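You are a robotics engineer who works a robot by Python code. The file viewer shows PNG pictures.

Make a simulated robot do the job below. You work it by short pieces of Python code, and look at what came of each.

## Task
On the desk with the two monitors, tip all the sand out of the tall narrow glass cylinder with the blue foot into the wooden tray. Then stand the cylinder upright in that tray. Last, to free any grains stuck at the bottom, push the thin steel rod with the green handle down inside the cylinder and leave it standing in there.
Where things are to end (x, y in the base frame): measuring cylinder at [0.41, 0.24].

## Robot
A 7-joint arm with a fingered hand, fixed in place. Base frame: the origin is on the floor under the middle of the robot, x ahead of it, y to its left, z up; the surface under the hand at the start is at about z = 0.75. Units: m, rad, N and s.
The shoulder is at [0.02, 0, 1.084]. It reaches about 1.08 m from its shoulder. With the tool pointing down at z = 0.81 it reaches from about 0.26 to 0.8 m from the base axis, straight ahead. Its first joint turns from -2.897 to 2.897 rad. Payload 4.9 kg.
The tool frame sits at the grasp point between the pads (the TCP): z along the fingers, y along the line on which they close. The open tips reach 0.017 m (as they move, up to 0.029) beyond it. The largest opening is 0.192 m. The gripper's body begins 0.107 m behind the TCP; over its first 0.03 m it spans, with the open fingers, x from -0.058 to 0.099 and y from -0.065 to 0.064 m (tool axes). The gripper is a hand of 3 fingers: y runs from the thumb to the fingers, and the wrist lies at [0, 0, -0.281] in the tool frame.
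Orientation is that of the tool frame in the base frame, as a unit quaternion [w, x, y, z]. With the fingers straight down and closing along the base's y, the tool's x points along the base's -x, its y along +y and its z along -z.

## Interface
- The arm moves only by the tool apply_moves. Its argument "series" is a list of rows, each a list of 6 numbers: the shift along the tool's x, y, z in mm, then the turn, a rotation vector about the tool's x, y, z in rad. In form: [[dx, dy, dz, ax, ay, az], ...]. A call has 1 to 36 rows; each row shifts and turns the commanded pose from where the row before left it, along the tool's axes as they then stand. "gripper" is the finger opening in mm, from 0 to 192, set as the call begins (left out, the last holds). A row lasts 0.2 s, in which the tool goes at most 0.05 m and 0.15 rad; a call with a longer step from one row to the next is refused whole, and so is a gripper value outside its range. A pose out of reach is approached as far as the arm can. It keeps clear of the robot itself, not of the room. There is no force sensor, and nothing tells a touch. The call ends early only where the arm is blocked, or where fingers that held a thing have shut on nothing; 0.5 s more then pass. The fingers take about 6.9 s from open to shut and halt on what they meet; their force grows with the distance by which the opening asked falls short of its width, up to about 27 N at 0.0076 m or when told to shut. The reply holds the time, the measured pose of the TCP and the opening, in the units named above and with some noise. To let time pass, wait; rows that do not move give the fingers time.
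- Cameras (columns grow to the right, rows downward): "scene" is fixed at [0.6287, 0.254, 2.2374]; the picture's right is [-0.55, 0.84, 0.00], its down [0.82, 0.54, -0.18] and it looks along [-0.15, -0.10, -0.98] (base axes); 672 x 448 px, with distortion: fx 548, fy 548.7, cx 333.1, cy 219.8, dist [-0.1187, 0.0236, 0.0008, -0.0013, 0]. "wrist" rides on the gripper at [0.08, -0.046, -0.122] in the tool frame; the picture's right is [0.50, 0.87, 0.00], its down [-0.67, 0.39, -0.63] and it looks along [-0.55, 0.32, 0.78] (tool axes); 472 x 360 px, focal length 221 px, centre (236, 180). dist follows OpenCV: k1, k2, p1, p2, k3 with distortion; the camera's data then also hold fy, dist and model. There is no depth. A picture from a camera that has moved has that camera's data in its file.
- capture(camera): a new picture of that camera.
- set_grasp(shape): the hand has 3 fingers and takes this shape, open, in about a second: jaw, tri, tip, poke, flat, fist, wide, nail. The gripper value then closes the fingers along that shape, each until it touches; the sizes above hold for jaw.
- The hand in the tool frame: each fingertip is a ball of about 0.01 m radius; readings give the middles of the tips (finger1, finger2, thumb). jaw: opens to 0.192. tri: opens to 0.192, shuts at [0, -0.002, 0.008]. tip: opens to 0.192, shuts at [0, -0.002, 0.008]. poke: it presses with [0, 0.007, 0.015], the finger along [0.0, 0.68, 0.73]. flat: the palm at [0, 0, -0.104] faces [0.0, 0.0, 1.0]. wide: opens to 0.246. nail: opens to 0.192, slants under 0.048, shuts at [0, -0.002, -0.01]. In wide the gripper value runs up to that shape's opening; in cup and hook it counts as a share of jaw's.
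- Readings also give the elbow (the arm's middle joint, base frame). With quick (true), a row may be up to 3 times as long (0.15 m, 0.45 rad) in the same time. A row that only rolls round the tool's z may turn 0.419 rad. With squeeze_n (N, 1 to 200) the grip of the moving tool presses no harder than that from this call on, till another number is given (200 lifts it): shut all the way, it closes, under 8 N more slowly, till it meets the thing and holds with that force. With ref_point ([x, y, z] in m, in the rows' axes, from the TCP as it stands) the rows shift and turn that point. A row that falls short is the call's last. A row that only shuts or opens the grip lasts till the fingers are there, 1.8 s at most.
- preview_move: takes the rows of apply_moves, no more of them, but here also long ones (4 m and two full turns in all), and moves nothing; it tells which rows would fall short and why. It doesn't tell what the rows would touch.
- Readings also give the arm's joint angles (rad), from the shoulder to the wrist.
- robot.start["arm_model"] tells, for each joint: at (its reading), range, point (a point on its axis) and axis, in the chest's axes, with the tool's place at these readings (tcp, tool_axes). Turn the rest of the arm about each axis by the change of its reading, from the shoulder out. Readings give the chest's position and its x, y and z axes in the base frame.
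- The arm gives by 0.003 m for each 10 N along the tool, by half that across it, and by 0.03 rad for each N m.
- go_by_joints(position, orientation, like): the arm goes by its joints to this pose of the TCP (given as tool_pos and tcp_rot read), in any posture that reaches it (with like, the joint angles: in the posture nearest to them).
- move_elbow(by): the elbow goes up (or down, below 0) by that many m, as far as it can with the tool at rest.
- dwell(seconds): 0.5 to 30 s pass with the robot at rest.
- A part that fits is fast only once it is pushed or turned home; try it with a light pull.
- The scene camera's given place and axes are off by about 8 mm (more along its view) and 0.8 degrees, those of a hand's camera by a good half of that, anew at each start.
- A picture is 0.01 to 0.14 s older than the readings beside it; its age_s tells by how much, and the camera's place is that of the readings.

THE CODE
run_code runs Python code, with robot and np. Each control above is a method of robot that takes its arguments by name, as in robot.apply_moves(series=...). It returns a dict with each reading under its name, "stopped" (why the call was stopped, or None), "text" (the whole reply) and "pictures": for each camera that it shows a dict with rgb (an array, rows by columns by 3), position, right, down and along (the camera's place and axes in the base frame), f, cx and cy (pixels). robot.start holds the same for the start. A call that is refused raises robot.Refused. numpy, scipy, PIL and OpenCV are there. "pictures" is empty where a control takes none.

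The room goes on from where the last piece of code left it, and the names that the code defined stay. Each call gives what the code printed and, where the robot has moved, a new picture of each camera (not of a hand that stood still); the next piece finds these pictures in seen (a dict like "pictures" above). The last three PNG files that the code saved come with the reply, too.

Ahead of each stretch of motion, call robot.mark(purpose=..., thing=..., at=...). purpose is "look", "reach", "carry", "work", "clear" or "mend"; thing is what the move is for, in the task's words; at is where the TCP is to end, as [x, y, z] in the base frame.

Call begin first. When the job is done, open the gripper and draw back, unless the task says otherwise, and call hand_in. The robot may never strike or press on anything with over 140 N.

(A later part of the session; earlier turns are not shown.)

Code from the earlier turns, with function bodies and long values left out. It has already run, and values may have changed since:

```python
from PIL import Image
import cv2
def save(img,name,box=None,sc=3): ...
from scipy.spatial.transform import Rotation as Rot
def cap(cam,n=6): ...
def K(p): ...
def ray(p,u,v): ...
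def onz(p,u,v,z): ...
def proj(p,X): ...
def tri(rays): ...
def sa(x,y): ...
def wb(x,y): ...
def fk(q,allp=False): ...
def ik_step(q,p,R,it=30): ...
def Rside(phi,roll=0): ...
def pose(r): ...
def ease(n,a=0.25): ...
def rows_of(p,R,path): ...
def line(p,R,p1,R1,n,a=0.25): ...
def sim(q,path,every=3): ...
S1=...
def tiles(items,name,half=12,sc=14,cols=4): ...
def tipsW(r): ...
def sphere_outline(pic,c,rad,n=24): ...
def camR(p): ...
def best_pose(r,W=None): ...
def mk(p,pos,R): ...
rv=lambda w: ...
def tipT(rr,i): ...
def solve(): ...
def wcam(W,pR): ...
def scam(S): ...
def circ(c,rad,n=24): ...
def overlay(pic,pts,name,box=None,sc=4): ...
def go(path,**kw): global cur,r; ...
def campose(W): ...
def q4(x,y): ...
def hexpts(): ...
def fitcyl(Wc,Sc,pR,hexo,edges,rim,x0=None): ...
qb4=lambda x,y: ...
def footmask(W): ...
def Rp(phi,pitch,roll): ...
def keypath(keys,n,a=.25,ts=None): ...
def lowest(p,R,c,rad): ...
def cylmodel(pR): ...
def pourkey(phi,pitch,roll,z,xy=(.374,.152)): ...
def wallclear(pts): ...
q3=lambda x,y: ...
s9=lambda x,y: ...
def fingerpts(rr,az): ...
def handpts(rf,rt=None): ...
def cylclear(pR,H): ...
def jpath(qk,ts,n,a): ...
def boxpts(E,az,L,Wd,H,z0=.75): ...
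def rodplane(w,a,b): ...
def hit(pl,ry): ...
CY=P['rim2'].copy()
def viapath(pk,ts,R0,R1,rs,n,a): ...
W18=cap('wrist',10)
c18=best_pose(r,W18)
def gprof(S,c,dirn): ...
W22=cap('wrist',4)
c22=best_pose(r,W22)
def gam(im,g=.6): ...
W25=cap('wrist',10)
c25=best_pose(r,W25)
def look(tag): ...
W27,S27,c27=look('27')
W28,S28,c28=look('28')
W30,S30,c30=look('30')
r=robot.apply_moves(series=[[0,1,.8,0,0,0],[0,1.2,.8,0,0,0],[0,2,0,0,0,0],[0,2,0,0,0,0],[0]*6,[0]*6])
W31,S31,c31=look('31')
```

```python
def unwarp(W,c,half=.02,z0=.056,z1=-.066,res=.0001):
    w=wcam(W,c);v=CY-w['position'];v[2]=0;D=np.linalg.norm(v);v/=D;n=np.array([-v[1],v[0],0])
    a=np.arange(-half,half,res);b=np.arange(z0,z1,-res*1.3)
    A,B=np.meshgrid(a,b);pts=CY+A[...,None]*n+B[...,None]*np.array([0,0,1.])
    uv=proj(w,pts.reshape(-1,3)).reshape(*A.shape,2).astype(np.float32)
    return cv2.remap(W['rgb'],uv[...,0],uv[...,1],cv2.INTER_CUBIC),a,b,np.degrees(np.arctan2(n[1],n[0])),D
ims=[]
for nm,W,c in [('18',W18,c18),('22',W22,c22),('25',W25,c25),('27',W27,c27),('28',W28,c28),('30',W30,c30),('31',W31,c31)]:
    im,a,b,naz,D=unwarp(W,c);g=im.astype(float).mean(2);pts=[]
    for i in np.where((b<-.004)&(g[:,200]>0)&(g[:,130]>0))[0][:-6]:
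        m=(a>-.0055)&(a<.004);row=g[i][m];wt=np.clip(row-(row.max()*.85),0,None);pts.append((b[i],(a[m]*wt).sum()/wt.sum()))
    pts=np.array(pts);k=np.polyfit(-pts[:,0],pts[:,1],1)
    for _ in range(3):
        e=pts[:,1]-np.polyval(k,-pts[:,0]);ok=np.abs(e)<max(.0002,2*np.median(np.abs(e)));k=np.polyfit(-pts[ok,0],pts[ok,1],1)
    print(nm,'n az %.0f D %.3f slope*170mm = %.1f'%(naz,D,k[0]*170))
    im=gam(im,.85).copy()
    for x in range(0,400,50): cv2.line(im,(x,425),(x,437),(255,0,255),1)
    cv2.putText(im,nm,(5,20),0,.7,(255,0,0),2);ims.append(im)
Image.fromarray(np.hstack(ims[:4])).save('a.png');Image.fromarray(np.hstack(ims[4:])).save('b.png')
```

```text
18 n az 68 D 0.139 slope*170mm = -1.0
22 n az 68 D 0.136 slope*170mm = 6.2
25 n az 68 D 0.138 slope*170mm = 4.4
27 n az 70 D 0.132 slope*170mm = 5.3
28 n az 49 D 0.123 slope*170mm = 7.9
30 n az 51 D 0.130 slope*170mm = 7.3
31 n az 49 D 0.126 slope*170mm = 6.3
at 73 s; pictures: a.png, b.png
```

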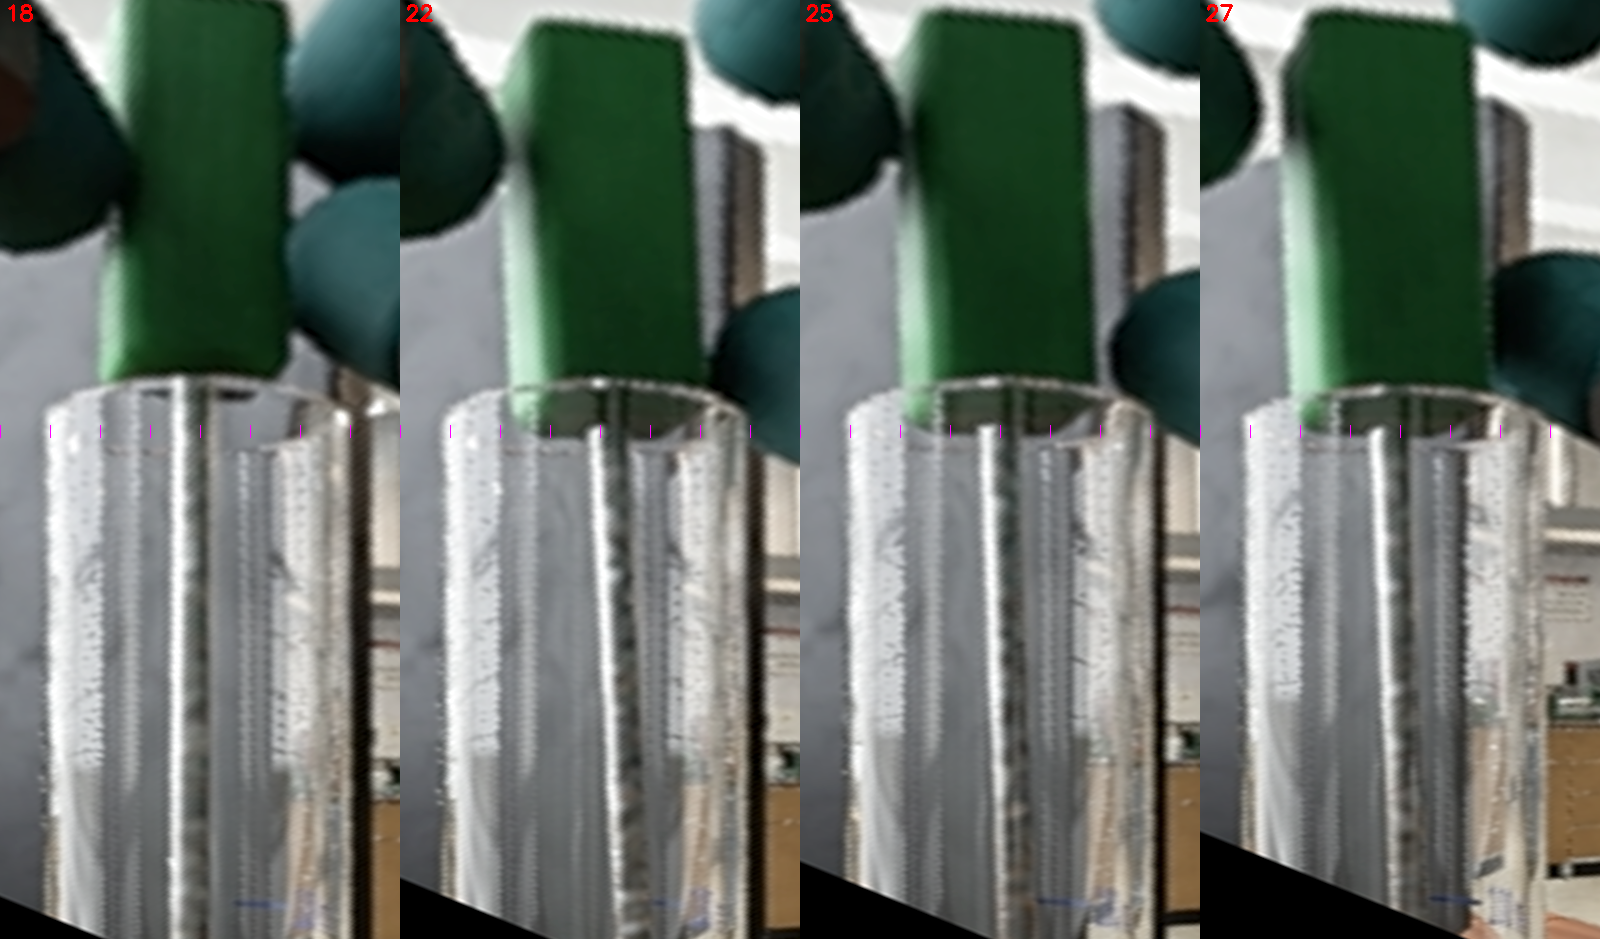

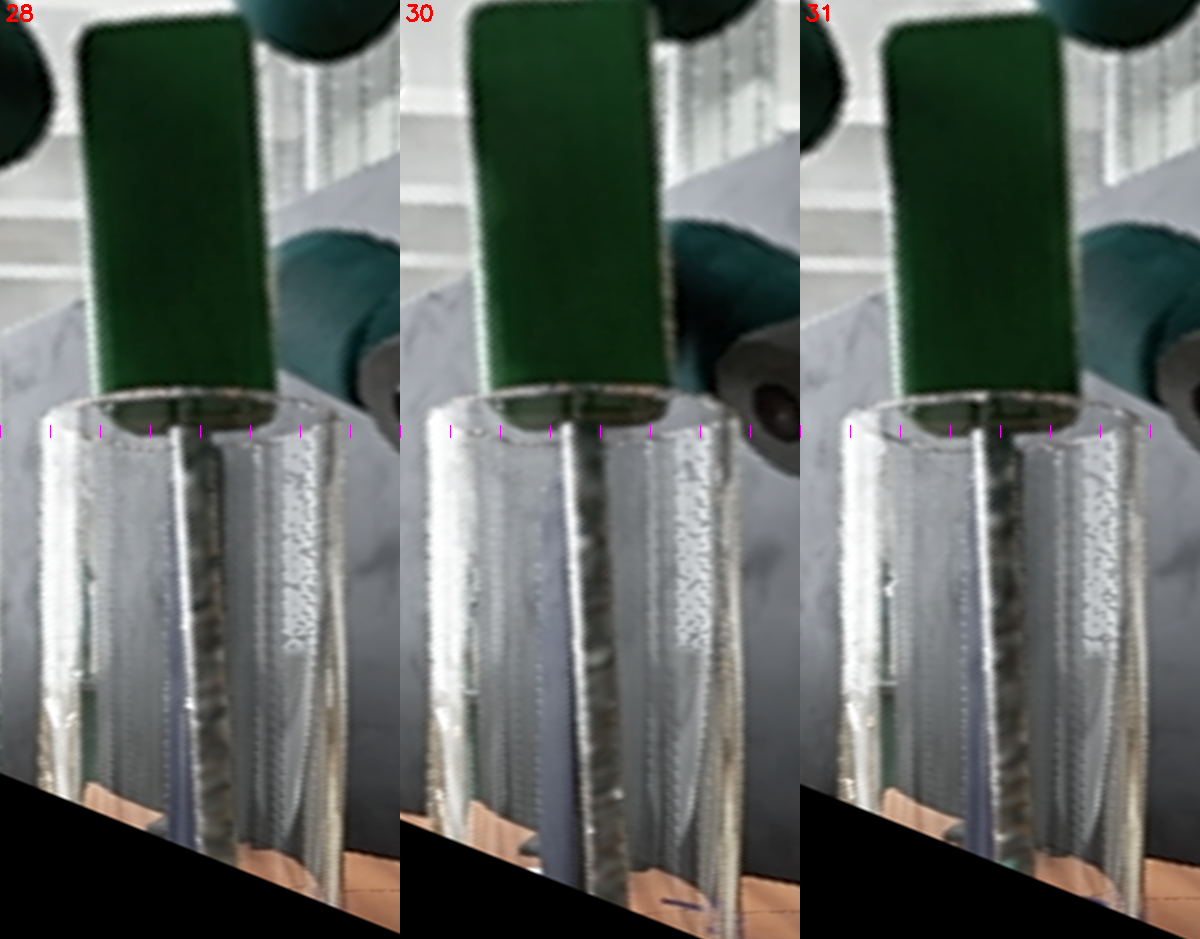

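```python
cur=c31
e=Rot.from_matrix(cur[1]@Rside(0,180).T).as_euler('ZYX',degrees=True);print(e)
path=keypath([[*cur[0],e[0],e[1],180+e[2]],[.404,.259,1.115,-56,3,180],[.385,.25,1.22,-46,12,180]],11,.4)
CYs=CY.copy();CY=CYs+[0,0,.049];cl=[round(cylclear(x,handpts(.065)),3).item() for x in path];CY=CYs;print(cl)
q=sim(np.array(r['joint angles']),path,5)
assert min(cl)>.008
robot.mark(purpose='clear',thing='steel rod left standing in the cylinder',at=[.385,.25,1.22])
r=robot.apply_moves(series=[[0]*6],gripper=110);print(r['grip_width'])
assert r['grip_width']>.07
go(path)
W32=cap('wrist',4);S32=cap('scene',10)
save(np.hstack([S1['rgb'][150:440,230:450],S32['rgb'][150:440,230:450]]),'a.png',None,3)
overlay(scam(S32),np.vstack([circ([.41,.24,.762],.033)]),'b.png',(280,155,430,305),7)
```

```text
[-59.8905   1.5707   0.7356]
[0.014, 0.014, 0.014, 0.015, 0.015, 0.016, 0.032, 0.055, 0.077, 0.093, 0.099]
0 [0.418 0.239 1.058] q [-1.15  0.43  0.29  1.81 -1.02  1.88  1.08] err 0.000 wrist [0.28 0.48 1.07] elb [0.11 0.21 1.36] j5 [0.16 0.31 1.27]
5 [0.402 0.259 1.125] q [-1.21  0.3   0.24  1.87 -1.06  1.91  0.95] err 0.000 wrist [0.24 0.49 1.14] elb [0.08 0.17 1.39] j5 [0.13 0.28 1.32]
10 [0.385 0.25  1.22 ] q [-1.26  0.03  0.15  2.   -1.1   1.84  0.72] err 0.000 wrist [0.19 0.45 1.28] elb [0.04 0.07 1.44] j5 [0.08 0.2  1.39]
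0.1091
t: 76.9
tool_pos: [0.3839, 0.2517, 1.2212]
tcp_rot: [0.58, 0.302, 0.716, -0.245]
grip_width: 0.1094
shape: jaw
fingertips: [[0.0561, 0.0319, 0.0077], [-0.0565, 0.032, 0.0084], [-0.0001, -0.0654, 0.0079]]
joint angles: [-1.269, 0.017, 0.168, 1.984, -1.103, 1.843, 0.717]
elbow: [0.0402, 0.0693, 1.4327]
joints allow a turn about the tool's z of: [2.269, -3.665]
chest position: [-0.0003, 0.0001, 1.0834]
chest axes: [[1.0, 0.0, 0.0], [0.0, 1.0, -0.0001], [0.0, 0.0001, 1.0]]
aim [0.385 0.25  1.22 ] meas [0.3839 0.2519 1.222 ] rot err [-0.0004 -0.0003  0.0039]
at 77 s; pictures: scene, wrist, a.png, b.png
```

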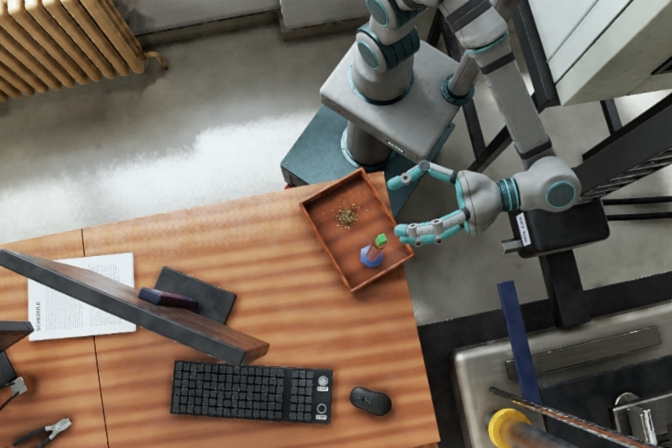

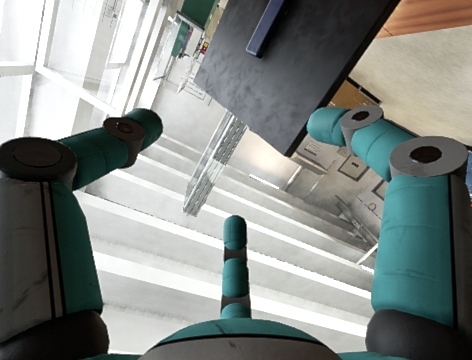

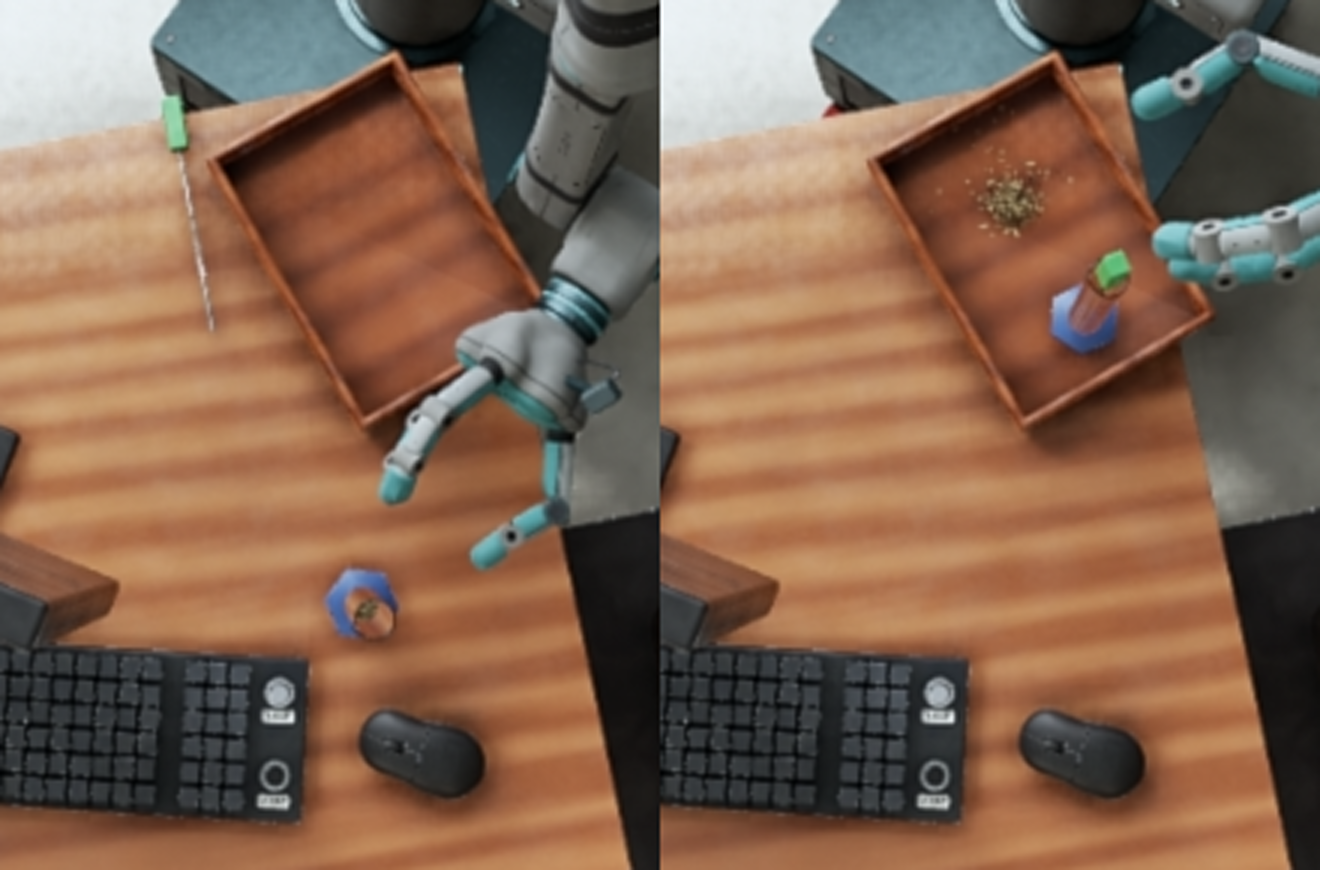

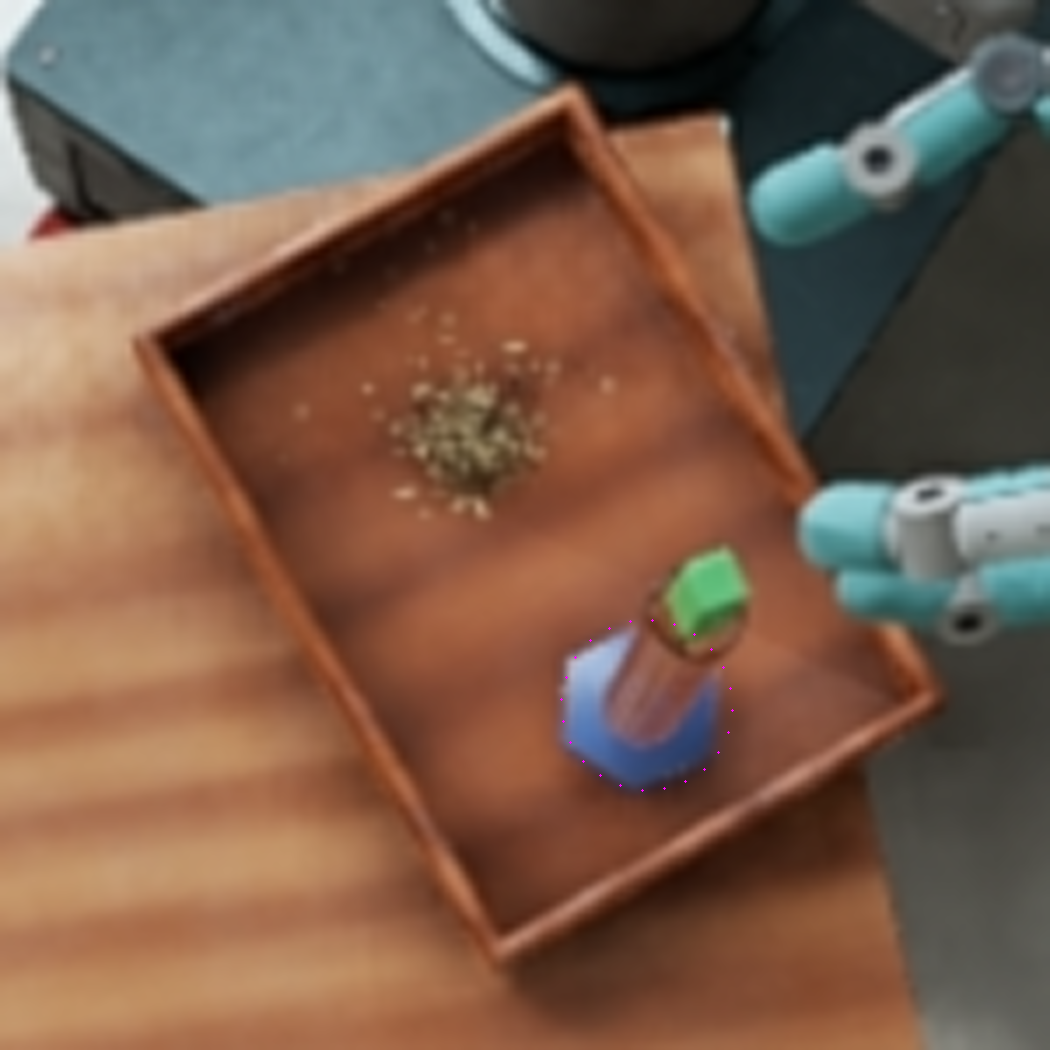

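Request:
hand_in()

```text
Handed in.
```

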